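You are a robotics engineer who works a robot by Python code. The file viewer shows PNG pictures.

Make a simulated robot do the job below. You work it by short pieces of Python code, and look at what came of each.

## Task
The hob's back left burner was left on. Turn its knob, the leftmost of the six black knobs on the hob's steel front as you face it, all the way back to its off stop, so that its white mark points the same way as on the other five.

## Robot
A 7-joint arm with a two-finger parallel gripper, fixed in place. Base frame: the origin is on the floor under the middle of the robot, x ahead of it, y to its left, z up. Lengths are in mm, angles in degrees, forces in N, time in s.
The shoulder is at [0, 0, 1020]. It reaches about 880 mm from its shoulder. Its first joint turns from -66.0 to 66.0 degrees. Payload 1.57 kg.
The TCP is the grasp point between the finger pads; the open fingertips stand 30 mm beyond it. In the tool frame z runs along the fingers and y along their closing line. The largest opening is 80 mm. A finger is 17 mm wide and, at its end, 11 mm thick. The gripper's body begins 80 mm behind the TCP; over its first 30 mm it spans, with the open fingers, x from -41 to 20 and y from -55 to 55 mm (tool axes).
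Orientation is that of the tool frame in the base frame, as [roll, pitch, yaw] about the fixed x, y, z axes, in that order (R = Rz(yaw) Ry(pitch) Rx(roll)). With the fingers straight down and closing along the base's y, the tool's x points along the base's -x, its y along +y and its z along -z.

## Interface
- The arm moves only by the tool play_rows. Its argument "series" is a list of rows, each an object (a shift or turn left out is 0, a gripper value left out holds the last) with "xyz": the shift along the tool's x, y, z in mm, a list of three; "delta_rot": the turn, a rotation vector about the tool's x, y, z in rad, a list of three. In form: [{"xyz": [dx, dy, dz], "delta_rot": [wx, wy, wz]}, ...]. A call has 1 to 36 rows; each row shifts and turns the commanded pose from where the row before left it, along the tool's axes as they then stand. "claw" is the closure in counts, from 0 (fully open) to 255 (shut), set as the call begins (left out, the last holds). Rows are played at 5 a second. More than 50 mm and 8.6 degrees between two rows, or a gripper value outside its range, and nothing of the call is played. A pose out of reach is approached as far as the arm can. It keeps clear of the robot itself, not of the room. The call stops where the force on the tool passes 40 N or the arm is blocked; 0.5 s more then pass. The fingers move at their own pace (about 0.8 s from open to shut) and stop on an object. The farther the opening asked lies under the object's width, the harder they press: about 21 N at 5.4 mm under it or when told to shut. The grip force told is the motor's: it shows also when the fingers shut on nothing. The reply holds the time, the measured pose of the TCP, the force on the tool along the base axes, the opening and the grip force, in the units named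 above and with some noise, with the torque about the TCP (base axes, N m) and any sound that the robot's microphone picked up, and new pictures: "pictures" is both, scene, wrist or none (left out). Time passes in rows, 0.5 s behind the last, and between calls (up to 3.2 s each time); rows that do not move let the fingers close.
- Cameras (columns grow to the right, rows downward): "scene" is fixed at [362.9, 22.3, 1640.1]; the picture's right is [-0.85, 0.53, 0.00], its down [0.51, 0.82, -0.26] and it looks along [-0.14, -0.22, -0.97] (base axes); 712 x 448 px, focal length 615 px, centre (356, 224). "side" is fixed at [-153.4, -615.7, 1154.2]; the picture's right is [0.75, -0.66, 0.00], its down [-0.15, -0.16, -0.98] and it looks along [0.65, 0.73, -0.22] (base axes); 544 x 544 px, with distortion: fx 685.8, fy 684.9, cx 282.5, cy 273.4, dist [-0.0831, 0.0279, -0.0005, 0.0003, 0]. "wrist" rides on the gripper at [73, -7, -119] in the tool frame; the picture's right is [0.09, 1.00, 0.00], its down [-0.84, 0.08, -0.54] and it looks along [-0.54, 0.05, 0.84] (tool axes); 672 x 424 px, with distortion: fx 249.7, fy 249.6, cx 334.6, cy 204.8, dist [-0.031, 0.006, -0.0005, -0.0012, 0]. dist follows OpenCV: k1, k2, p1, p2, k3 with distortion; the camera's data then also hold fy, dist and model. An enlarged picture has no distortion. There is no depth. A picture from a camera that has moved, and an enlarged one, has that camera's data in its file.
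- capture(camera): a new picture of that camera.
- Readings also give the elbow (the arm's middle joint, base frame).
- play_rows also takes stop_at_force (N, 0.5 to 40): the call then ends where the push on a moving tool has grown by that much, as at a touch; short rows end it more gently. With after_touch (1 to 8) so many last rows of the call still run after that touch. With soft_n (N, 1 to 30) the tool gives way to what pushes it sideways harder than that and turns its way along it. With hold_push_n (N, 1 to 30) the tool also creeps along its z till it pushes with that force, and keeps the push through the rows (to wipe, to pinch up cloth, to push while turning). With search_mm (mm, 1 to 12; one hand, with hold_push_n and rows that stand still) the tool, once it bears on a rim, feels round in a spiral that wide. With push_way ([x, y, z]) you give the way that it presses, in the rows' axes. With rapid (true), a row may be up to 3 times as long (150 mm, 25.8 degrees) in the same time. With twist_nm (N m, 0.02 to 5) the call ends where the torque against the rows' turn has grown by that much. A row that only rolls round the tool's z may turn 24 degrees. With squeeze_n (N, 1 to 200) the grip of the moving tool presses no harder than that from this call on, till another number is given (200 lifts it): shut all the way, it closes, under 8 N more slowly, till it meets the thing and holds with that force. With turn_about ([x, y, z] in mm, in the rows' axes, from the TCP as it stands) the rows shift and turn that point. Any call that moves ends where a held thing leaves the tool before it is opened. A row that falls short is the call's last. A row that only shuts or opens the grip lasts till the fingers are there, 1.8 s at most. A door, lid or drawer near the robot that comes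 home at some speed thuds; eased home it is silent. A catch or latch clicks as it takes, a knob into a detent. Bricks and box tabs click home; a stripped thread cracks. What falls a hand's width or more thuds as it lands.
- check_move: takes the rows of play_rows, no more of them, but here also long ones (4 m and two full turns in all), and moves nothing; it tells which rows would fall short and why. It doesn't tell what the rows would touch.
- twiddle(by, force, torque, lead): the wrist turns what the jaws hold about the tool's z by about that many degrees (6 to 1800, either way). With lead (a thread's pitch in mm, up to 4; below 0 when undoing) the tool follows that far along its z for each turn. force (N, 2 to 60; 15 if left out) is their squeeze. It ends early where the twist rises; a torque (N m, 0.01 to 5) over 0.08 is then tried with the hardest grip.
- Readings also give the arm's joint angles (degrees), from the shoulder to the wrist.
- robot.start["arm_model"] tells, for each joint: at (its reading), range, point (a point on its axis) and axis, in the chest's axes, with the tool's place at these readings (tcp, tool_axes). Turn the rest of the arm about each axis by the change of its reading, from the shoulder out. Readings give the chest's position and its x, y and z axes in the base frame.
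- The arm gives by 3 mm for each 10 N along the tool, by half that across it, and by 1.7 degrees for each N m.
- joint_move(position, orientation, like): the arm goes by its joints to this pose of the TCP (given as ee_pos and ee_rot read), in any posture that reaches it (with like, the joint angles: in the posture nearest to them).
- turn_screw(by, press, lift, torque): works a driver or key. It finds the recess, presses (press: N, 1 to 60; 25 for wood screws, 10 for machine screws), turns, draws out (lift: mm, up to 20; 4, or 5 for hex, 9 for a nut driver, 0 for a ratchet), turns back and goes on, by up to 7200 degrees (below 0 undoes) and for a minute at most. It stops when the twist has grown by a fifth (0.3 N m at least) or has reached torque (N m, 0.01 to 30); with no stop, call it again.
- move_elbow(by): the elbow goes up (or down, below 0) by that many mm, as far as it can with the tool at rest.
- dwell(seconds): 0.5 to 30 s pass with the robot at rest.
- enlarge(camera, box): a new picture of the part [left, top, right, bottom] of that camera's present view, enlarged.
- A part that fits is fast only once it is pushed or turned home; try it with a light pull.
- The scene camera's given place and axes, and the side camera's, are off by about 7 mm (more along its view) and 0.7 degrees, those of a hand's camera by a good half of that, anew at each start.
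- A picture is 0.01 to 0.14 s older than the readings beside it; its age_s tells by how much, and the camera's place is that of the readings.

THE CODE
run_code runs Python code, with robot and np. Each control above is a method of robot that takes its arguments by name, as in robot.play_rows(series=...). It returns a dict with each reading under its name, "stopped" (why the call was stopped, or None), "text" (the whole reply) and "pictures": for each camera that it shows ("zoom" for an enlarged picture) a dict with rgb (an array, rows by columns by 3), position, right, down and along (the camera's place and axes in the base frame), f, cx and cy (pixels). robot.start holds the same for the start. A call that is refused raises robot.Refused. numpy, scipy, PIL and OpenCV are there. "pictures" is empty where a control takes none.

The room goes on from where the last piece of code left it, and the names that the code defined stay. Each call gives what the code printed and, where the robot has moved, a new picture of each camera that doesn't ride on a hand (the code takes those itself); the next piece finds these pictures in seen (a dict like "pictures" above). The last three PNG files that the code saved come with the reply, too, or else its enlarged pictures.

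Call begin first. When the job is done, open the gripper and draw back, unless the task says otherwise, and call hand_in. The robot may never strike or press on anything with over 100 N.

Request:
begin()

```text
The code runs in /workdir/runs/start0.
t: 0.0
ee_pos: [342.3, -176.6, 1083.1]
ee_rot: [179.9, 0.0, -180.0]
ft_force: [-0.1, 0.5, 0.5]
wrist_torque: [0.0, 0.0, -0.02]
grip_width: 79.9
grip_force: 0.0
joint angles: [27.3, 5.9, 11.4, 91.6, 0.0, 71.1, -27.3]
elbow: [89.8, -46.0, 1372.6]
chest position: [0.4, -0.8, 1019.1]
chest axes: [[1.0, 0.0002, 0.0], [-0.0002, 1.0, 0.0], [0.0, 0.0, 1.0]]
at 0 s; pictures: scene, side
```

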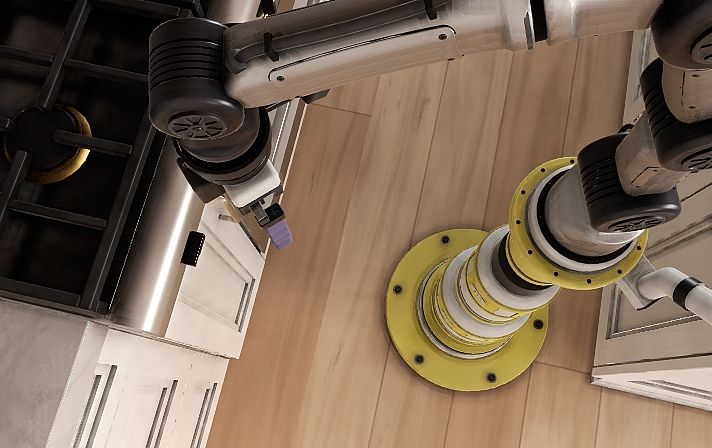

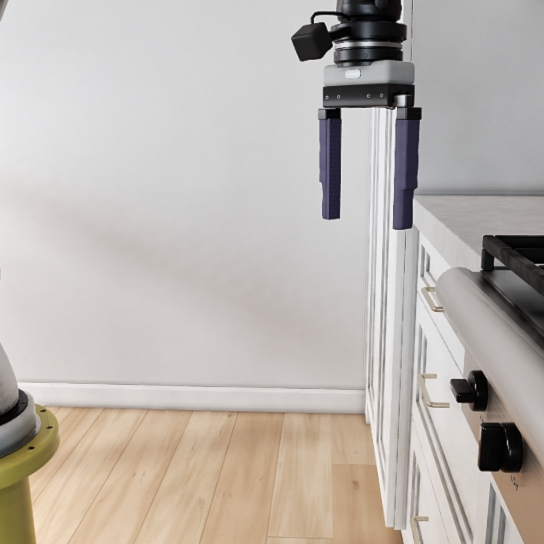

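```python
print(robot.start.keys())
for k,v in robot.start.items():
    if k!='pictures': print(k,v)
for k,v in robot.start['pictures'].items():
    print(k,{a:b for a,b in v.items() if a!='rgb'})
from PIL import Image
r=robot.capture(camera='wrist')
w=r['pictures']['wrist']
print({a:b for a,b in w.items() if a!='rgb'})
Image.fromarray(w['rgb']).save('w0.png')
```

```text
dict_keys(['stopped', 'text', 't', 'ee_pos', 'ee_rot', 'ft_force', 'wrist_torque', 'grip_width', 'grip_force', 'joint angles', 'elbow', 'chest position', 'chest axes', 'pictures', 'arm_model'])
stopped None
text t: 0.0
ee_pos: [342.3, -176.6, 1083.1]
ee_rot: [179.9, 0.0, -180.0]
ft_force: [-0.1, 0.5, 0.5]
wrist_torque: [0.0, 0.0, -0.02]
grip_width: 79.9
grip_force: 0.0
joint angles: [27.3, 5.9, 11.4, 91.6, 0.0, 71.1, -27.3]
elbow: [89.8, -46.0, 1372.6]
chest position: [0.4, -0.8, 1019.1]
chest axes: [[1.0, 0.0002, 0.0], [-0.0002, 1.0, 0.0], [0.0, 0.0, 1.0]]
t 0.0
ee_pos [342.3, -176.6, 1083.1]
ee_rot [179.9, 0.0, -180.0]
ft_force [-0.1, 0.5, 0.5]
wrist_torque [0.0, 0.0, -0.02]
grip_width 79.9
grip_force 0.0
joint angles [27.3, 5.9, 11.4, 91.6, 0.0, 71.1, -27.3]
elbow [89.8, -46.0, 1372.6]
chest position [0.4, -0.8, 1019.1]
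chest axes [[1.0, 0.0002, 0.0], [-0.0002, 1.0, 0.0], [0.0, 0.0, 1.0]]
arm_model {'at': [27.27, 5.9, 11.38, 91.62, -0.02, 71.11, -27.28], 'range': [[-64.0, 64.0], [-84.0, 118.0], [-26.0, 95.0], [2.0, 147.0], [-164.0, 164.0], [-115.0, 115.0], [-172.0, 172.0]], 'point': [[0.0, 0.0, -118.0], [0.0, 0.0, 0.0], [16.9, -8.7, 183.8], [90.0, -46.4, 351.8], [176.4, -90.9, 348.8], [342.4, -176.5, 284.9], [342.4, -176.6, 218.9]], 'axis': [[0.0, 0.0, -1.0], [0.4582, 0.8888, 0.0], [0.4582, 0.8888, 0.0], [0.4582, 0.8888, 0.0], [0.841, -0.4336, -0.3237], [0.4581, 0.8889, -0.0003], [-0.0001, -0.0003, -1.0]], 'slides': [False, False, False, False, False, False, False], 'tcp': [342.4, -176.6, 63.9], 'tool_axes': [[-1.0, -0.0002, 0.0001], [-0.0002, 1.0, -0.0003], [-0.0001, -0.0003, -1.0]]}
scene {'position': array([ 362.9,   22.3, 1640.1]), 'right': array([-0.8471,  0.5314,  0.    ]), 'down': array([ 0.5136,  0.8186, -0.2571]), 'along': array([-0.1366, -0.2177, -0.9664]), 'f': 615.4, 'cx': 356.0, 'cy': 224.0, 'age_s': 0.045}
wrist {'position': array([ 269.2, -182.2, 1202.8]), 'right': array([-9.350e-02,  9.956e-01,  6.000e-04]), 'down': array([0.8363, 0.0783, 0.5426]), 'along': array([ 0.5402,  0.0512, -0.8399]), 'f': 249.7, 'cx': 334.6, 'cy': 204.8, 'fy': 249.6, 'dist': array([-0.031 ,  0.006 , -0.0005, -0.0012,  0.    ]), 'model': 'radial', 'age_s': 0.023}
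side {'position': array([-153.4, -615.7, 1154.2]), 'right': array([ 0.7474, -0.6643,  0.    ]), 'down': array([-0.1456, -0.1638, -0.9757]), 'along': array([ 0.6482,  0.7293, -0.2191]), 'f': 685.8, 'cx': 282.5, 'cy': 273.4, 'fy': 684.9, 'dist': array([-0.0831,  0.0279, -0.0005,  0.0003,  0.    ]), 'model': 'radial', 'age_s': 0.033}
{'position': array([ 269.2, -182.2, 1202.8]), 'right': array([-9.350e-02,  9.956e-01,  6.000e-04]), 'down': array([0.8363, 0.0783, 0.5426]), 'along': array([ 0.5402,  0.0512, -0.8399]), 'f': 249.7, 'cx': 334.6, 'cy': 204.8, 'fy': 249.6, 'dist': array([-0.031 ,  0.006 , -0.0005, -0.0012,  0.    ]), 'model': 'radial', 'age_s': 0.023}
at 0 s; pictures: w0.png
```

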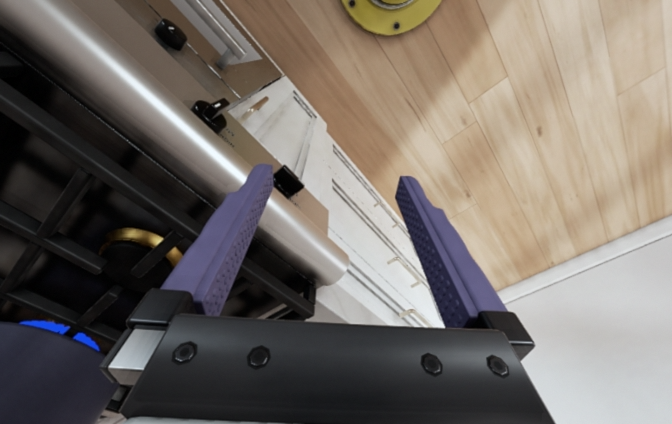

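```python
import cv2
from scipy.spatial.transform import Rotation as Rot
def ray(c,u,v):
    f=c['f']; fy=c.get('fy',f)
    if c.get('dist') is not None:
        K=np.array([[f,0,c['cx']],[0,fy,c['cy']],[0,0,1.]])
        x,y=cv2.undistortPoints(np.array([[[u,v]]],float),K,np.array(c['dist'],float))[0,0]
    else: x,y=(u-c['cx'])/f,(v-c['cy'])/fy
    d=np.array(c['along'])+x*np.array(c['right'])+y*np.array(c['down'])
    return np.array(c['position'],float),d/np.linalg.norm(d)
def proj(c,P):
    d=np.array(P,float)-c['position']
    X=np.array([d@c['right'],d@c['down'],d@c['along']])
    f=c['f']; fy=c.get('fy',f)
    K=np.array([[f,0,c['cx']],[0,fy,c['cy']],[0,0,1.]])
    D=np.array(c['dist'],float) if c.get('dist') is not None else np.zeros(5)
    return cv2.projectPoints(X[None],np.zeros(3),np.zeros(3),K,D)[0][0,0]
def tri(rs):
    A=np.zeros((3,3));b=np.zeros(3)
    for o,d in rs:
        M=np.eye(3)-np.outer(d,d);A+=M;b+=M@o
    P=np.linalg.solve(A,b)
    return P,[round(float(np.linalg.norm(np.cross(P-o,d))),1) for o,d in rs]
S=robot.start['pictures']
print(tri([ray(S['scene'],193,248),ray(S['side'],468,390),ray(w,289,181)]))
print(tri([ray(S['side'],498,447),ray(w,210,115)]))
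print(tri([ray(S['scene'],193,248),ray(S['side'],498,447),ray(w,289,181)]))
z1=robot.enlarge(camera='side',box=[420,350,544,500])
z2=robot.enlarge(camera='scene',box=[130,190,270,300])
z3=robot.enlarge(camera='wrist',box=[130,0,350,220])
for i,z in enumerate([z1,z2,z3]): Image.fromarray(z['pictures']['zoom']['rgb']).save(f'z{i}.png')
```

```text
(array([ 448.12313046, -235.02130508,  871.41851139]), [0.4, 2.3, 1.9])
(array([ 357.38423027, -331.90276873,  873.50447941]), [2.5, 2.5])
(array([ 468.62674483, -254.3146808 ,  809.57231648]), [14.0, 11.4, 15.3])
at 0 s; pictures: z0.png, z1.png, z2.png
```

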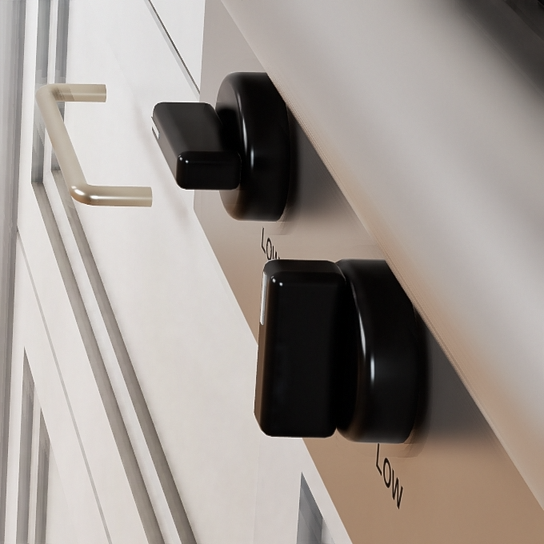

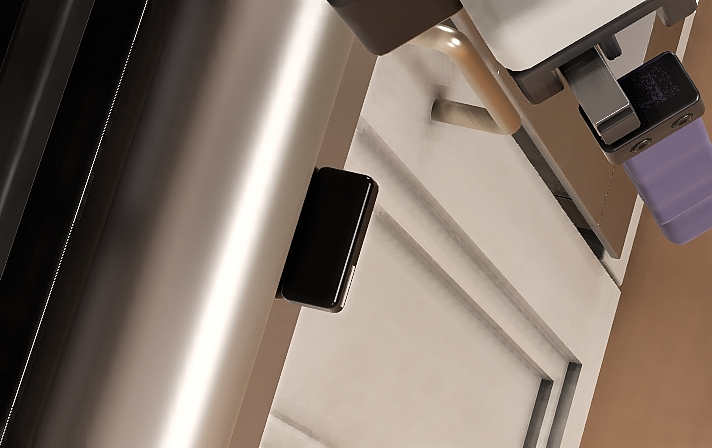

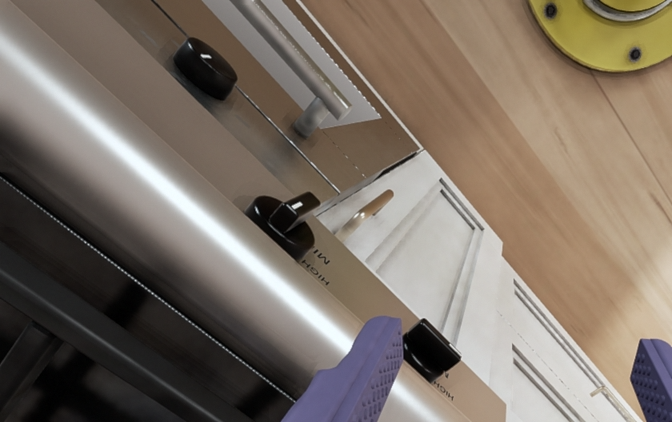

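```python
am=robot.start['arm_model']
from scipy.optimize import least_squares
chest=np.array(robot.start['chest position'])
def fk(q,pts=False):
    R=np.eye(3);t=np.zeros(3);P=[]
    for i in range(7):
        a=np.array(am['axis'][i]);a/=np.linalg.norm(a);p=np.array(am['point'][i])
        P.append(R@p+t+chest)
        Ri=Rot.from_rotvec(a*np.radians(q[i]-am['at'][i])).as_matrix()
        t=R@(p-Ri@p)+t;R=R@Ri
    pos=R@np.array(am['tcp'])+t+chest
    Rt=R@np.array(am['tool_axes']).T
    return (pos,Rt,np.array(P)) if pts else (pos,Rt)
lo,hi=np.array(am['range']).T
def ik(p,R,q0):
    def f(q):
        pp,RR=fk(q)
        return np.r_[pp-p,300*Rot.from_matrix(RR@R.T).as_rotvec(),0.01*(q-q0)]
    s=least_squares(f,np.clip(q0,lo+.1,hi-.1),bounds=(lo,hi))
    return s.x,np.linalg.norm(s.fun[:6])
up=np.array([0,0,1.]);L=np.array([.684,.729,0]);L/=np.linalg.norm(L);F=np.cross(L,up)
print(F)
K=np.array([448,-235,871.])
def Rtool(roll,pitch=0,yaw=0):
    # roll 0: camera up; roll -90: camera to the left; pitch>0 fingers downward
    R0=np.c_[up,np.cross(F,up),F]
    return Rot.from_rotvec(up*np.radians(yaw)).as_matrix()@Rot.from_rotvec(L*np.radians(pitch)).as_matrix()@R0@Rot.from_rotvec([0,0,np.radians(roll)]).as_matrix()
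print(Rtool(-90).round(2),Rtool(0,30).round(2))
rng=np.random.default_rng(0)
for back in [30,100]:
  for roll in [-90,0]:
    print(back,roll)
    for k in range(8):
        q,e=ik(K-F*back,Rtool(roll),rng.uniform(lo,hi))
        print('  ',q.round(0),round(e,1))
```

```text
[ 0.72925638 -0.68424055  0.        ]
[[ 0.68 -0.    0.73]
 [ 0.73 -0.   -0.68]
 [ 0.    1.    0.  ]] [[ 0.36 -0.68  0.63]
 [-0.34 -0.73 -0.59]
 [ 0.87  0.   -0.5 ]]
30 -90
   [ 13.   3.  95.  71.  30. -80.  84.] 0.0
   [  13.   17.   75.   87. -150.   89.  -90.] 0.0
   [  13.    3.   95.   71. -150.   80.  -96.] 0.0
   [ 23. -32.  95.  59. -77.  14. 172.] 216.9
   [  13.   25.   64.   95. -150.   93.  -88.] 0.0
   [  13.   19.   72.   89. -150.   90.  -90.] 0.0
   [  13.   27.   61.   98. -150.   95.  -87.] 0.0
   [  13.   57.   14.  128. -149.  106.  -80.] 0.0
30 0
   [  13.   48.   29.  119.   31. -104. -172.] 0.0
   [ 41.   0.  95.  77. 164.  82.   2.] 110.6
   [ 40.  68.  -4. 142. 164. 115.  -7.] 107.3
   [ 40.  68.  -3. 142. 164. 115.  -7.] 107.3
   [  13.   47.   30.  119. -149.  103.    8.] 0.0
   [ 12.   2.  95.  71.  32. -79. 172.] 9.9
   [ 40.  67.  -3. 142. 164. 115.  -7.] 107.3
   [  13.   48.   29.  119.   31. -104. -172.] 0.0
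100 -90
   [  4.  -0.  95.  85.  39. -89.  89.] 0.0
   [  4.   6.  88.  89.  39. -92.  92.] 0.0
   [  4.   1.  93.  86.  39. -90.  90.] 0.0
   [ 41.  31.  61. 114. 164. 115. -97.] 108.9
   [   4.   -0.   95.   85. -141.   89.  -91.] 0.0
   [  4.  -0.  95.  85.  39. -89.  89.] 0.0
   [  4.  -0.  95.  85.  39. -89.  89.] 0.0
   [  4.  10.  83.  93.  39. -95.  94.] 0.0
100 0
   [  2.  -5.  95.  83.  43. -84. 172.] 27.8
   [ 41.  31.  61. 114. 164. 115.  -7.] 109.0
   [   4.   17.   74.   99. -140.   98.    7.] 0.0
   [   4.   11.   82.   94. -141.   95.    4.] 0.0
   [   4.    6.   87.   90. -141.   93.    2.] 0.0
   [   4.   38.   48.  117. -138.  108.   15.] 0.0
   [   4.   47.   35.  125. -137.  111.   18.] 0.0
   [  64.  118.   72.  147. -147. -115.   13.] 258.1
at 0 s; pictures: none, as the robot has not moved
```

```python
q0=np.array(robot.start['joint angles'])
def sim(qa,qb,n=11):
    for s in np.linspace(0,1,n):
        q=qa+(qb-qa)*s
        p,R,P=fk(q,True)
        tip=p+R[:,2]*30; cam=p+R@np.array([73,-7,-119])
        print(round(s,1),'tip',tip.round(0),'gap',round((K-tip)@F),'cam',cam.round(0),'gap',round((K-cam)@F),'wrist',P[5].round(0),'elb',P[3].round(0))
pv=K-F*130+up*180+L*40
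qv,e=ik(pv,Rtool(0,10),np.array([4,0,60,100,-140,90,0.]))
print(pv,qv.round(0),e)
sim(q0,qv)
pv2=K-F*130+up*0+L*0
print(ik(pv2,Rtool(0,0),qv))
print(ik(pv2,Rtool(0,15),qv))
```

```text
[ 380.56629288 -116.87847298 1051.        ] [  -8.  -15.   46.  123. -122.   65.  -22.] 0.002202851848180412
0.0 tip [ 343. -178. 1053.] gap 116 cam [ 270. -185. 1202.] gap 164 wrist [ 343. -178. 1304.] elb [  90.  -47. 1371.]
0.1 tip [ 311. -192. 1034.] gap 129 cam [ 261. -184. 1192.] gap 172 wrist [ 345. -152. 1280.] elb [  91.  -41. 1369.]
0.2 tip [ 287. -210. 1026.] gap 135 cam [ 255. -183. 1187.] gap 176 wrist [ 344. -127. 1256.] elb [  91.  -34. 1367.]
0.3 tip [ 273. -228. 1026.] gap 132 cam [ 255. -181. 1184.] gap 177 wrist [ 339. -102. 1233.] elb [  90.  -28. 1365.]
0.4 tip [ 271. -244. 1032.] gap 123 cam [ 259. -177. 1183.] gap 177 wrist [ 331.  -77. 1210.] elb [  89.  -21. 1363.]
0.5 tip [ 280. -254. 1041.] gap 109 cam [ 268. -168. 1182.] gap 177 wrist [ 320.  -54. 1187.] elb [  88.  -15. 1360.]
0.6 tip [ 299. -255. 1050.] gap 95 cam [ 279. -154. 1180.] gap 179 wrist [ 305.  -32. 1166.] elb [  86.  -10. 1356.]
0.7 tip [ 325. -244. 1057.] gap 83 cam [ 291. -134. 1176.] gap 184 wrist [ 288.  -12. 1145.] elb [  83.   -4. 1353.]
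0.8 tip [ 354. -221. 1060.] gap 78 cam [ 301. -108. 1169.] gap 194 wrist [ 268.    5. 1125.] elb [8.100e+01 1.000e+00 1.349e+03]
0.9 tip [ 382. -185. 1056.] gap 83 cam [ 308.  -76. 1158.] gap 211 wrist [ 246.   20. 1107.] elb [  77.    6. 1345.]
1.0 tip [ 402. -137. 1046.] gap 100 cam [ 309.  -40. 1144.] gap 235 wrist [ 222.   32. 1089.] elb [  74.   10. 1340.]
(array([  -1.77359921,   12.90543469,   80.0857759 ,   99.0849048 ,
       -134.41283784,   98.50244333,    8.58628523]), np.float64(0.0028247107682623403))
(array([  -0.22278998,    3.52679765,   72.61801071,  109.61589498,
       -137.50222618,   79.20555229,    4.01730788]), np.float64(0.002089375530079698))
at 0 s; pictures: none, as the robot has not moved
```

```python
def eul(R): return Rot.from_matrix(R).as_euler('xyz',degrees=True).tolist()
def Rof(r): return Rot.from_euler('xyz',r['ee_rot'],degrees=True).as_matrix()
r=robot.joint_move(position=pv.tolist(),orientation=eul(Rtool(0,10)),like=qv.tolist())
print(r['text'])
w1=robot.capture(camera='wrist')['pictures']['wrist']
Image.fromarray(w1['rgb']).save('w1.png')
```

```text
t: 3.5
ee_pos: [380.6, -116.9, 1050.4]
ee_rot: [178.4, -79.8, -41.7]
ft_force: [0.4, 0.3, 0.2]
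wrist_torque: [-0.02, 0.0, -0.02]
grip_width: 79.9
grip_force: 0.1
joint angles: [-8.3, -14.1, 46.0, 123.2, -121.8, 65.3, -21.6]
elbow: [77.3, 12.6, 1340.8]
chest position: [0.4, -0.8, 1019.1]
chest axes: [[1.0, 0.0, 0.0], [0.0, 1.0, 0.0], [0.0, 0.0, 1.0]]
at 4 s; pictures: scene, side, w1.png
```

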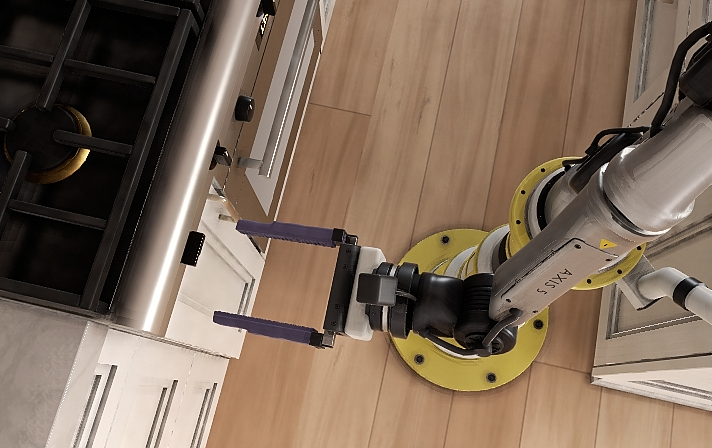

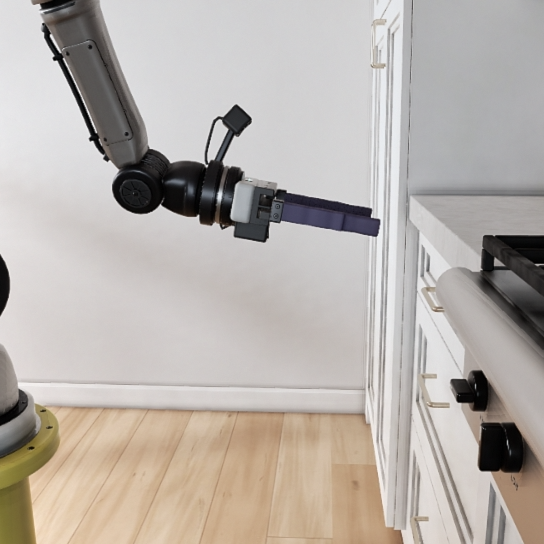

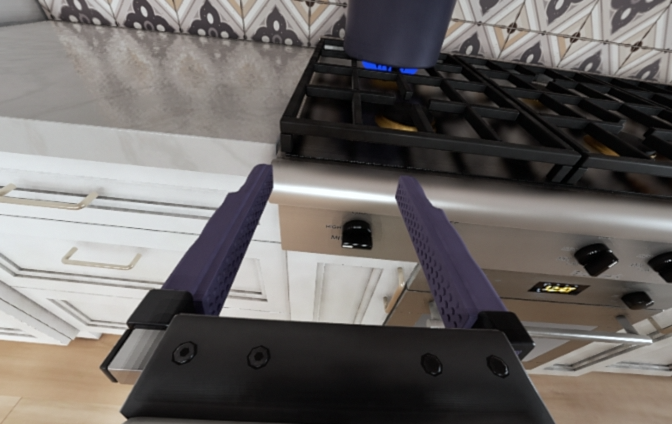

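```python
last=r
def rows_to(p,R,step=25,ang=6,frm=None):
    p0=np.array(last['ee_pos']) if frm is None else frm[0]
    R0=Rof(last) if frm is None else frm[1]
    rv=Rot.from_matrix(R0.T@R).as_rotvec()
    n=int(max(1,np.ceil(np.linalg.norm(p-p0)/step),np.ceil(np.degrees(np.linalg.norm(rv))/ang)))
    rows=[];Rc=R0
    for i in range(n):
        rows.append({'xyz':(Rc.T@(p-p0)/n).tolist(),'delta_rot':(rv/n).tolist()})
        Rc=Rc@Rot.from_rotvec(rv/n).as_matrix()
    return rows
def go(p,R,step=25,ang=6,**kw):
    global last
    last=robot.play_rows(series=rows_to(np.array(p,float),R,step,ang),**kw)
    print(last['text'])
    return last
def zoom(cam,box,name):
    z=robot.enlarge(camera=cam,box=[int(b) for b in box])['pictures']['zoom']
    Image.fromarray(z['rgb']).save(name);return z
p2=K-F*110+up*(-15)
print(robot.check_move(series=rows_to(p2,Rtool(0,0)))['text'])
go(p2,Rtool(0,0),step=18)
w2=robot.capture(camera='wrist')['pictures']['wrist']
Image.fromarray(w2['rgb']).save('w2.png')
u=proj(w2,K);print(u)
z2=zoom('wrist',[u[0]-56,u[1]-35,u[0]+56,u[1]+35],'z2.png')
```

```text
every row is in reach
t: 6.3
ee_pos: [367.9, -159.2, 856.0]
ee_rot: [-17.9, -89.6, 154.5]
ft_force: [-0.9, 0.5, 1.7]
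wrist_torque: [-0.01, -0.03, -0.02]
grip_width: 79.9
grip_force: 0.0
joint angles: [2.2, 17.7, 79.0, 94.5, -138.3, 98.7, 7.5]
elbow: [237.7, -11.3, 1144.6]
joints allow a turn about the tool's z of: [170.0, -190.0]
chest position: [0.4, -0.8, 1019.1]
chest axes: [[1.0, 0.0, 0.0], [0.0, 1.0, 0.0], [0.0, 0.0, 1.0]]
[336.49231834 123.50682377]
at 6 s; pictures: scene, side, w2.png, z2.png
```

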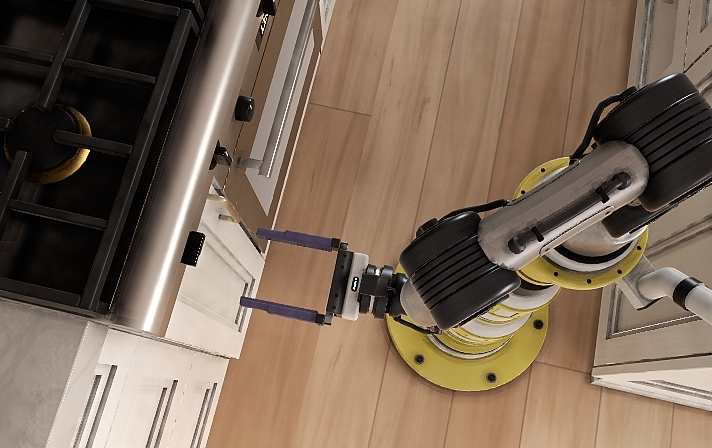

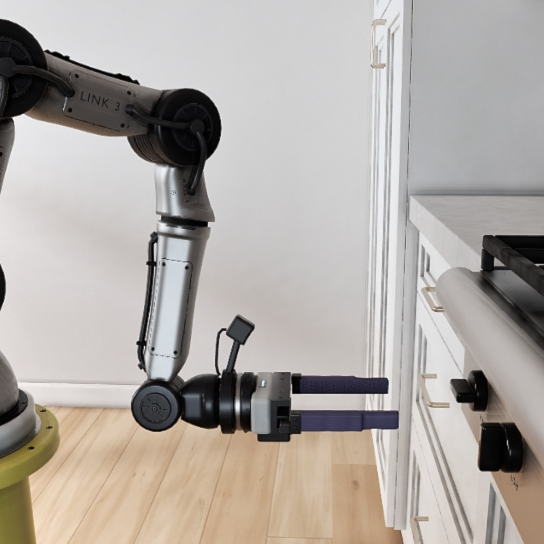

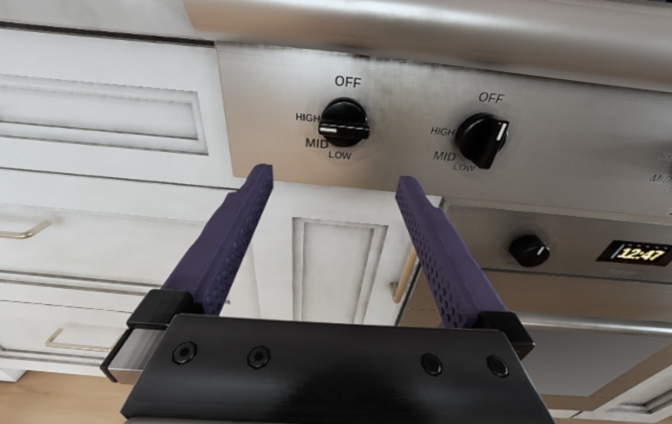

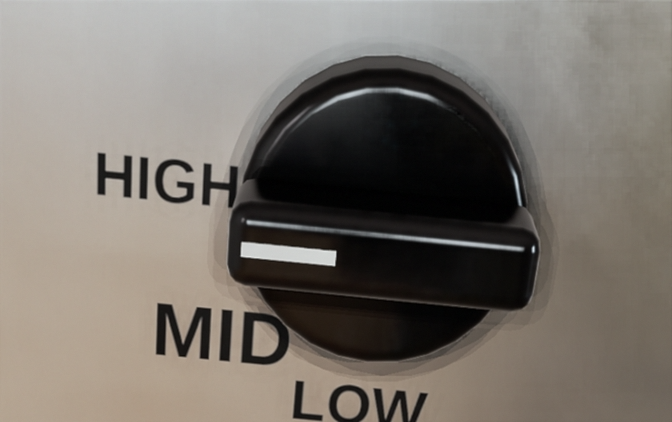

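```python
z2b=zoom('wrist',[426,90,538,176],'z2b.png')
p3=K-F*85
go(p3,Rtool(-90,0),step=18,ang=7)
w3=robot.capture(camera='wrist')['pictures']['wrist']
Image.fromarray(w3['rgb']).save('w3.png')
u=proj(w3,K);print(u)
z3=zoom('wrist',[u[0]-64,u[1]-48,u[0]+64,u[1]+40],'z3.png')
```

```text
t: 9.3
ee_pos: [386.3, -177.0, 871.7]
ee_rot: [90.1, 0.1, 47.1]
ft_force: [0.2, -0.6, 0.1]
wrist_torque: [-0.02, -0.01, -0.01]
grip_width: 79.9
grip_force: 0.1
joint angles: [6.9, 25.6, 63.3, 104.3, -143.2, 100.5, -82.2]
elbow: [261.2, -30.6, 1165.1]
joints allow a turn about the tool's z of: [260.0, -90.0]
chest position: [0.4, -0.8, 1019.1]
chest axes: [[1.0, 0.0, 0.0], [0.0, 1.0, 0.0], [0.0, 0.0, 1.0]]
[334.39284301 149.96972015]
at 9 s; pictures: scene, side, z2b.png, w3.png, z3.png
```

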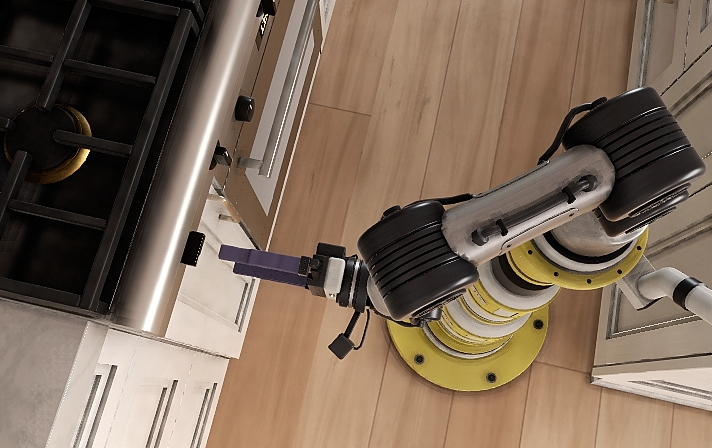

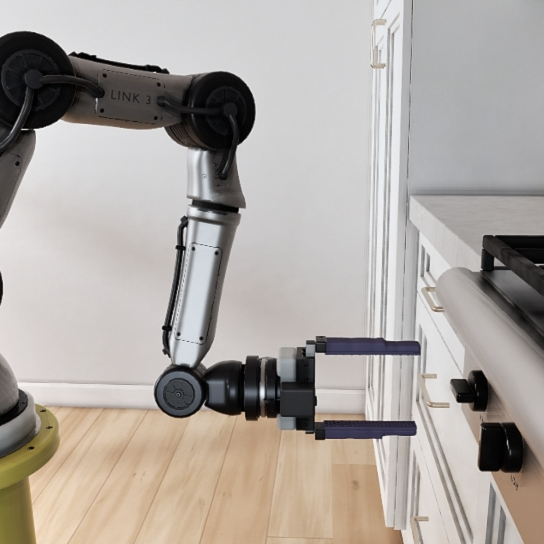

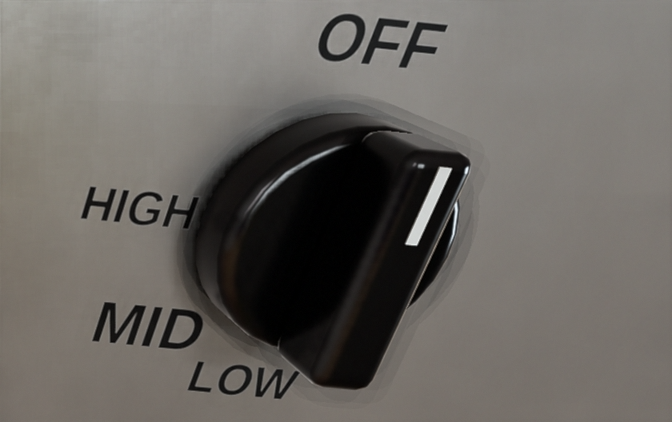

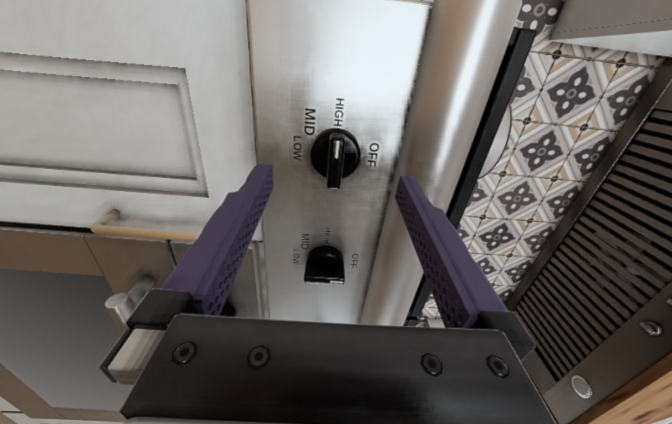

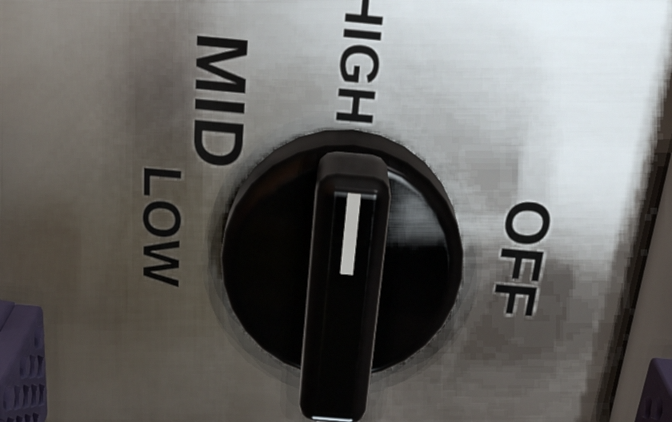

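```python
def loc(P): 
    d=P-K;return np.array([d@L,d@up,d@F]).round(1)
pts={'mark_out':((241,249.5),(353.5,194)),'mark_in':((336,258.5),(346.5,275)),'D':((267,337),(218,148)),'L':((294,416),(146,170)),'H':((221,186),(355,110)),'bar right-top corner':((531,244),(353,418))}
T={}
for k,(a,b) in pts.items():
    P,e=tri([ray(z2,*a),ray(z3,*b)]);T[k]=P;print(k,P.round(1),loc(P),e)
# knob 2
za=zoom('wrist',[280,215,380,295],'za.png')
zb=zoom('side',[440,360,500,420],'zb.png')
zc=zoom('scene',[165,220,235,280],'zc.png')
```

```text
mark_out [ 441.8 -209.6  871.5] [ 14.3   0.5 -21.9] [0.9, 0.9]
mark_in [ 432.4 -218.8  871.7] [  1.2   0.7 -22.5] [0.9, 0.9]
D [ 462.8 -235.3  848.1] [  9.9 -22.9  11. ] [0.6, 0.6]
L [ 459.  -239.1  835. ] [  4.5 -36.   10.8] [0.9, 0.9]
H [ 468.6 -228.5  871.8] [18.8  0.8 10.6] [0.7, 0.7]
bar right-top corner [ 415.4 -239.8  875.5] [-25.8   4.5 -20.5] [0.8, 0.8]
at 9 s; pictures: za.png, zb.png, zc.png
```

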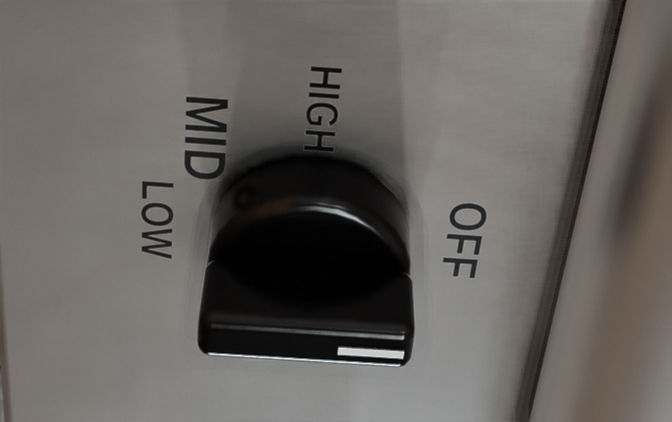

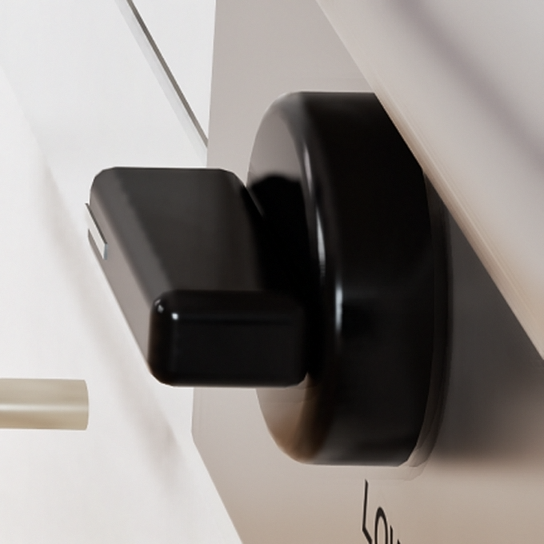

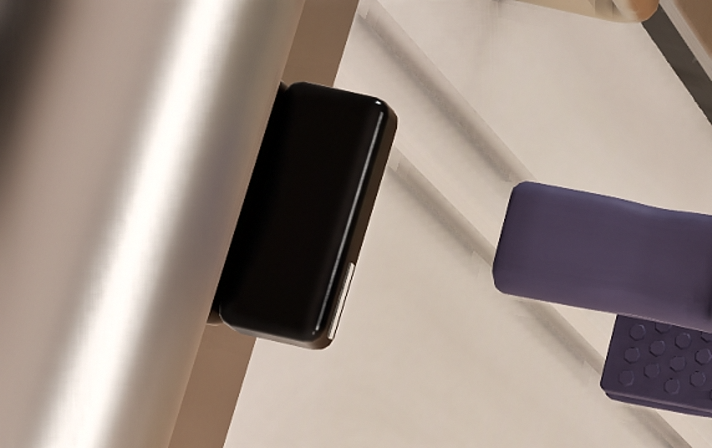

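```python
r3=last
Kf=K-F*22-L*4
go(K-F*85-L*4,Rtool(0,0),step=18,ang=7)
r4=last
w4=robot.capture(camera='wrist')['pictures']['wrist']
u=proj(w4,Kf)
z4=zoom('wrist',[u[0]-80,u[1]-65,u[0]+80,u[1]+36],'z4.png')
go(K-F*85-L*4,Rtool(90,0),step=18,ang=7)
r5=last
w5=robot.capture(camera='wrist')['pictures']['wrist']
Image.fromarray(w5['rgb']).save('w5.png')
u=proj(w5,Kf)
z5=zoom('wrist',[u[0]-80,u[1]-65,u[0]+80,u[1]+36],'z5.png')
```

```text
t: 12.2
ee_pos: [384.5, -179.6, 871.0]
ee_rot: [-103.9, -89.6, -119.4]
ft_force: [0.0, -1.2, 1.0]
wrist_torque: [-0.03, -0.01, -0.01]
grip_width: 79.9
grip_force: 0.1
joint angles: [7.5, 15.9, 76.1, 95.4, -144.1, 95.9, 4.7]
elbow: [232.0, -29.1, 1163.2]
joints allow a turn about the tool's z of: [170.0, -180.0]
chest position: [0.4, -0.8, 1019.1]
chest axes: [[1.0, 0.0, 0.0], [0.0, 1.0, 0.0], [0.0, 0.0, 1.0]]
t: 15.3
ee_pos: [383.6, -180.1, 871.2]
ee_rot: [-89.9, 0.2, -133.0]
ft_force: [0.7, -0.6, 0.2]
wrist_torque: [-0.05, -0.02, 0.01]
grip_width: 79.9
grip_force: 0.0
joint angles: [7.7, 9.5, 84.1, 90.1, -144.7, 93.1, 92.3]
elbow: [212.7, -31.1, 1162.4]
joints allow a turn about the tool's z of: [80.0, -270.0]
chest position: [0.4, -0.8, 1019.1]
chest axes: [[1.0, 0.0, 0.0], [0.0, 1.0, 0.0], [0.0, 0.0, 1.0]]
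at 15 s; pictures: scene, side, z4.png, w5.png, z5.png
```

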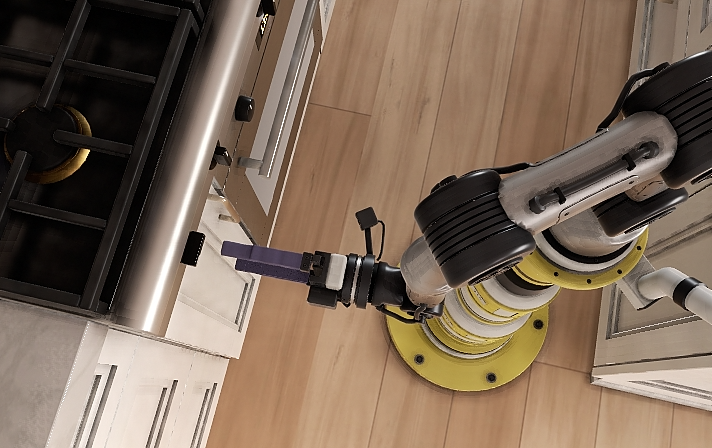

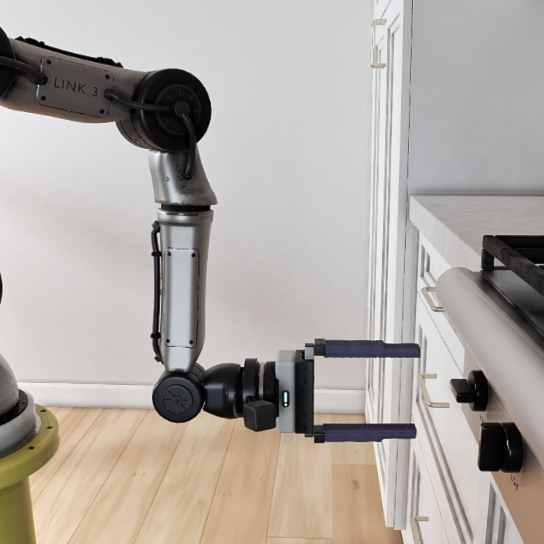

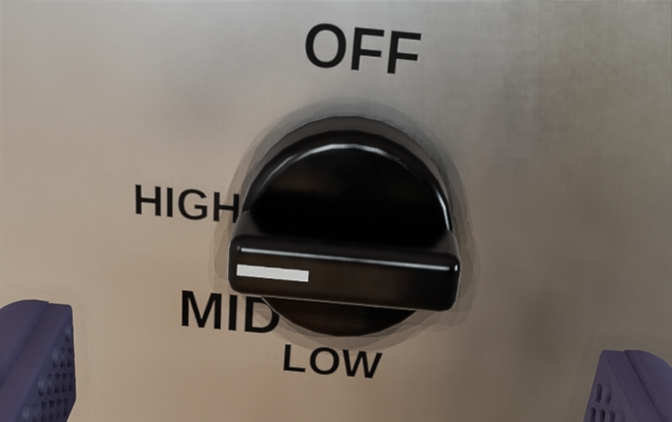

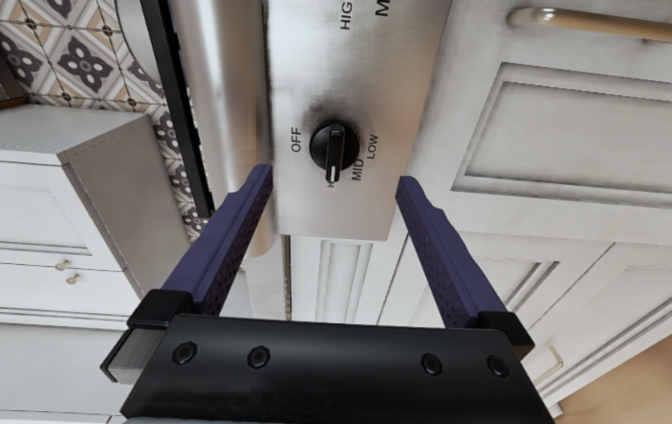

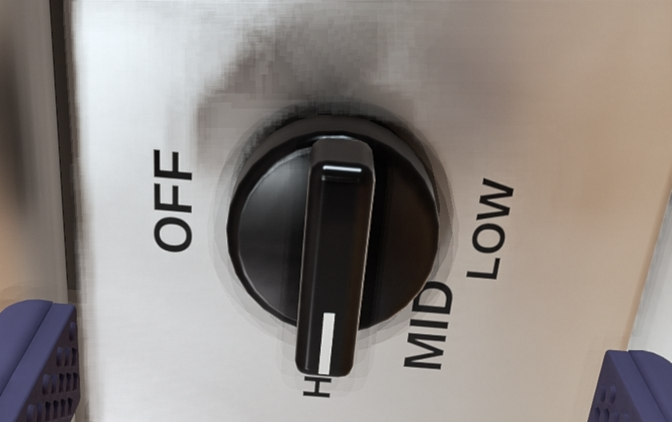

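```python
obs={
'mark_out':[(z2,241,249.5),(z3,353.5,194),(z4,237,269.5),(z5,324.5,374)],
'mark_in':[(z2,336,258.5),(z3,346.5,275),(z4,308,276),(z5,329.5,313)],
'O':[(z3,528,222),(z4,326,46),(z5,173,234)],
'LOW_O':[(z3,162,213),(z4,324,361),(z5,489,238)],
'L':[(z2,294,416),(z3,146,170),(z4,284,370),(z5,497,279)],
'Mbl':[(z2,155,353),(z3,198,38),(z4,181,326),(z5,440,369)],
'H1':[(z2,115,176),(z4,148,200),(z5,317,387)],
'k2_mark_out':[(z2b,445,168),(za,404,355)],
'k2_mark_in':[(z2b,411,245),(za,338,351)],
'k2_O':[(z2b,344,39),(za,467,218)],
'k2_LOW_O':[(z2b,236,380),(za,157,213)],
'k2_Mbl':[(z2b,93,342),(za,187,97)],
'k2_H1':[(z2b,100,203),(za,326,76)],
}
# tool frame of each view, from the full picture's camera axes
Ct=None
def camR(c): return np.c_[c['right'],c['down'],c['along']]
Ct=Rof(r5).T@camR(w5)
base={id(z2):w2,id(z2b):w2,id(z3):w3,id(za):w3,id(z4):w4,id(z5):w5}
def adj(c,x):
    Rt=camR(base[id(c)])@Ct.T
    dR=Rt@Rot.from_rotvec(np.radians(x[3:6])).as_matrix()@Rt.T
    d=dict(c);d['position']=c['position']+Rt@x[:3]
    for k in('right','down','along'): d[k]=dR@c[k]
    return d
names=list(obs)
P0=np.array([tri([ray(c,u,v) for c,u,v in obs[k]])[0] for k in names])
def res(x):
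    out=list(x[:3]/3)+list(x[3:6]/0.3)
    for i,k in enumerate(names):
        for c,u,v in obs[k]:
            o,d=ray(adj(c,x),u,v);out+=list(np.cross(x[6+3*i:9+3*i]-o,d)/0.6)
    return np.array(out)
s=least_squares(res,np.r_[np.zeros(6),P0.ravel()]);xc=s.x[:6]
print(xc.round(2),np.abs(s.fun).max())
PP=dict(zip(names,s.x[6:].reshape(-1,3)))
for k,p0 in zip(names,P0): print(k,loc(PP[k]),loc(p0))
for k in ['O','LOW_O','Mbl','H1']:
    d=PP[k]-PP['k2_'+k];print(k,np.degrees(np.arctan2(d[1],d[0])),d)
print(np.degrees(np.arctan2(L[1],L[0])))
```

```text
[ 1.67  0.38 -0.79  0.44 -0.12 -0.28] 1.4770432269041232
mark_out [ 15.5   0.7 -22. ] [ 14.9   0.7 -24.5]
mark_in [  2.2   0.9 -22.5] [  1.8   0.9 -24.9]
O [ 2.7 35.1 11.6] [ 2.1 34.6  8.9]
LOW_O [ -2.8 -33.4  11.9] [ -2.9 -32.8   9.2]
L [  5.6 -36.2  10.6] [  5.2 -35.5   7.7]
Mbl [ 29.5 -27.4  11.1] [ 28.7 -26.8   8.3]
H1 [36.6  1.2 10.2] [35.2  1.1  7.1]
k2_mark_out [-134.5   21.6  -25.3] [-133.8   20.6  -26.9]
k2_mark_in [-135.     8.3  -25. ] [-134.2    7.5  -26.6]
k2_O [-129.1   35.7    9.5] [-128.6   34.8    7.5]
k2_LOW_O [-134.9  -32.9    9.6] [-134.   -33.1    7.9]
k2_Mbl [-101.2  -27.2    9.6] [-100.5  -27.3    7.6]
k2_H1 [-94.3   1.2  11.7] [-93.8   0.9   9.5]
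O 45.89501602492373 [91.72956355 94.64109201 -0.63446886]
LOW_O 45.80133715370502 [92.07630369 94.68856215 -0.52282019]
Mbl 46.15260787783014 [90.55403816 94.27266202 -0.21440244]
H1 47.49785655303958 [ 8.84673414e+01  9.65379109e+01 -4.49244673e-02]
46.82408983237611
at 15 s; pictures: none, as the robot has not moved
```

```python
def onplane(c,u,v,f):
    o,d=ray(adj(c,xc),u,v);t=(f-(o-K)@F)/(d@F);return o+t*d
for a in [(z4,229,268),(z4,459,284),(z2,229,248),(z2,536,274),(z4,345,251),(z4,343,304)]: print(loc(onplane(*a,-20)))
C=K-L*4.0+up*0.9-F*22.3   # centre of the bar's front face
a=np.radians(46.3);L0,F0=L.copy(),F.copy()
L=np.array([np.cos(a),np.sin(a),0]);F=np.cross(L,up)
print(C)
go(C-F*62,Rtool(-90,0),step=18,ang=8,claw=147)
go(C-F*38,Rtool(-90,0),step=8,ang=8)
w6=robot.capture(camera='wrist')['pictures']['wrist']
Image.fromarray(w6['rgb']).save('w6.png')
z6=zoom('wrist',[255,130,415,231],'z6.png')
zs=zoom('side',[410,345,510,445],'zs.png')
```

```text
[ 17.3  -0.1 -20. ]
[-26.4   0.8 -20. ]
[ 16.4   0.2 -20. ]
[-27.    0.8 -20. ]
[ -4.2   5.3 -20. ]
[ -4.8  -5.3 -20. ]
[ 429.00062054 -222.65846119  871.9       ]
t: 18.2
ee_pos: [383.9, -180.1, 871.2]
ee_rot: [-89.1, 84.2, -132.5]
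ft_force: [-0.6, 0.0, 0.7]
wrist_torque: [-0.03, 0.02, -0.01]
grip_width: 34.5
grip_force: 0.0
joint angles: [7.2, -0.1, 95.1, 82.0, -143.7, 87.7, 172.4]
elbow: [177.2, -22.6, 1157.3]
out of reach, approached as far as the arm can: row 12 (row 12: joint 3, 7 at its end (1 is at the shoulder); short by 1.0 mm and 8.0 degrees)
joints allow a turn about the tool's z of: [0.0, -360.0]
chest position: [0.4, -0.8, 1019.1]
chest axes: [[1.0, 0.0, 0.0], [0.0, 1.0, 0.0], [0.0, 0.0, 1.0]]
t: 18.9
ee_pos: [384.0, -180.8, 873.5]
ee_rot: [-89.8, 84.5, -133.7]
ft_force: [-0.5, 0.2, 0.6]
wrist_torque: [-0.04, -0.03, -0.01]
grip_width: 34.5
grip_force: 0.0
joint angles: [7.0, -0.1, 94.9, 81.9, -143.1, 87.4, 172.5]
elbow: [180.9, -23.8, 1159.9]
out of reach, approached as far as the arm can: row 1 (row 1: joint 3, 7 at its end (1 is at the shoulder); short by 2.0 mm and 8.0 degrees)
joints allow a turn about the tool's z of: [0.0, -360.0]
chest position: [0.4, -0.8, 1019.1]
chest axes: [[1.0, 0.0, 0.0], [0.0, 1.0, 0.0], [0.0, 0.0, 1.0]]
at 19 s; pictures: scene, side, w6.png, z6.png, zs.png
```

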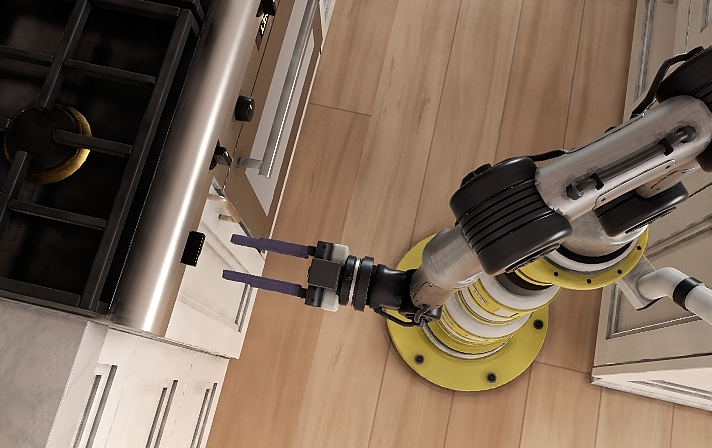

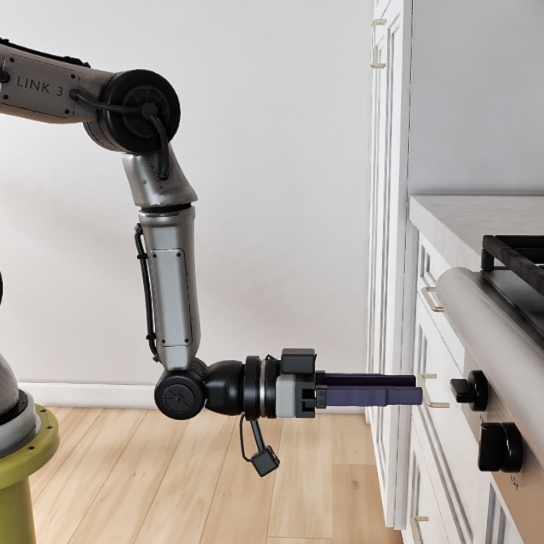

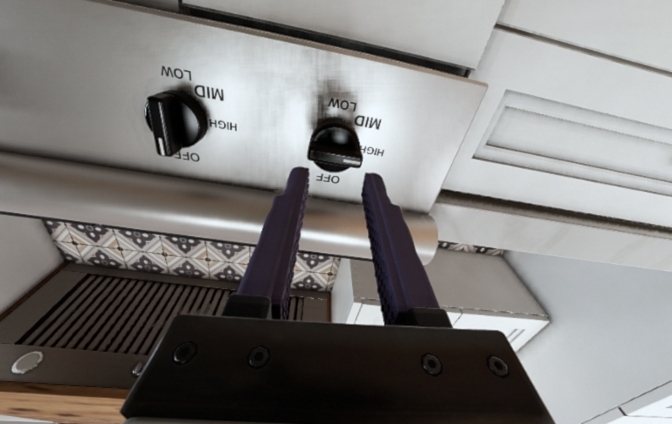

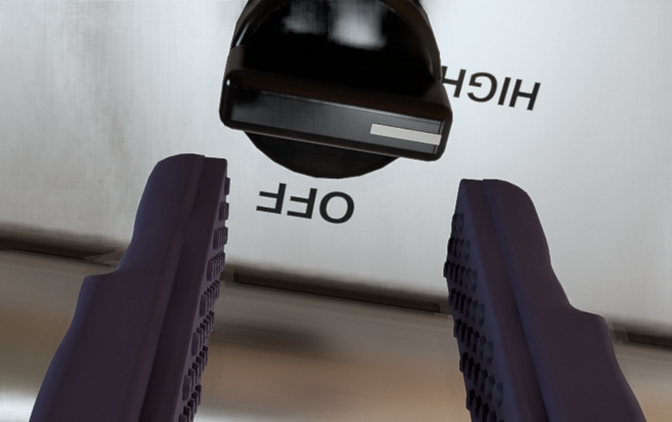

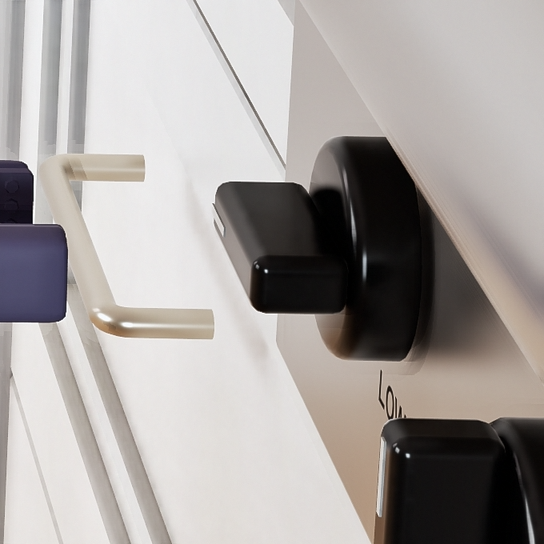

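```python
C=C-L*0.5-up*0.5
for ro in (90,0,-90):
    go(C-F*62,Rtool(ro,0),step=18,ang=8)
    assert 'out of reach' not in last['text']
go(C-F*38,Rtool(-90,0),step=8,ang=8)
print('err',((np.array(last['ee_pos'])-C)@np.c_[L,up,F]).round(1))
w6=robot.capture(camera='wrist')['pictures']['wrist']
Image.fromarray(w6['rgb']).save('w6.png')
z6=zoom('wrist',[255,130,415,231],'z6.png')
zs=zoom('side',[410,345,510,445],'zs.png')
```

```text
t: 21.5
ee_pos: [385.6, -179.6, 870.9]
ee_rot: [-90.1, -0.1, -133.7]
ft_force: [-0.9, 1.2, -0.2]
wrist_torque: [0.02, 0.02, -0.01]
grip_width: 34.5
grip_force: 0.0
joint angles: [7.0, 14.5, 77.7, 94.0, -143.1, 94.8, 93.6]
elbow: [228.1, -26.7, 1163.0]
joints allow a turn about the tool's z of: [80.0, -270.0]
chest position: [0.4, -0.8, 1019.1]
chest axes: [[1.0, 0.0, 0.0], [0.0, 1.0, 0.0], [0.0, 0.0, 1.0]]
t: 24.4
ee_pos: [383.1, -180.8, 870.7]
ee_rot: [36.8, -89.8, 99.4]
ft_force: [-0.3, 0.2, 0.8]
wrist_torque: [0.05, -0.02, -0.02]
grip_width: 34.5
grip_force: 0.0
joint angles: [7.3, 23.3, 66.8, 102.1, -143.0, 99.9, 7.3]
elbow: [256.8, -30.8, 1160.7]
joints allow a turn about the tool's z of: [170.0, -190.0]
chest position: [0.4, -0.8, 1019.1]
chest axes: [[1.0, 0.0, 0.0], [0.0, 1.0, 0.0], [0.0, 0.0, 1.0]]
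t: 27.2
ee_pos: [382.9, -179.4, 870.8]
ee_rot: [90.0, -0.2, 46.5]
ft_force: [-0.2, -0.6, -0.4]
wrist_torque: [-0.01, 0.01, -0.05]
grip_width: 34.5
grip_force: 0.1
joint angles: [7.1, 31.8, 55.6, 109.8, -142.3, 103.7, -79.4]
elbow: [281.2, -35.4, 1157.6]
joints allow a turn about the tool's z of: [260.0, -100.0]
chest position: [0.4, -0.8, 1019.1]
chest axes: [[1.0, 0.0, 0.0], [0.0, 1.0, 0.0], [0.0, 0.0, 1.0]]
t: 28.5
ee_pos: [402.3, -196.6, 871.8]
ee_rot: [90.0, -0.3, 46.5]
ft_force: [-0.3, -0.7, 0.0]
wrist_torque: [0.03, 0.0, 0.0]
grip_width: 34.5
grip_force: 0.0
joint angles: [10.5, 32.6, 53.2, 107.9, -146.3, 101.4, -82.2]
elbow: [280.7, -55.3, 1162.3]
joints allow a turn about the tool's z of: [260.0, -90.0]
chest position: [0.4, -0.8, 1019.1]
chest axes: [[1.0, 0.0, 0.0], [0.0, 1.0, 0.0], [0.0, 0.0, 1.0]]
err [  0.9   0.4 -37.3]
at 28 s; pictures: scene, side, w6.png, z6.png, zs.png
```

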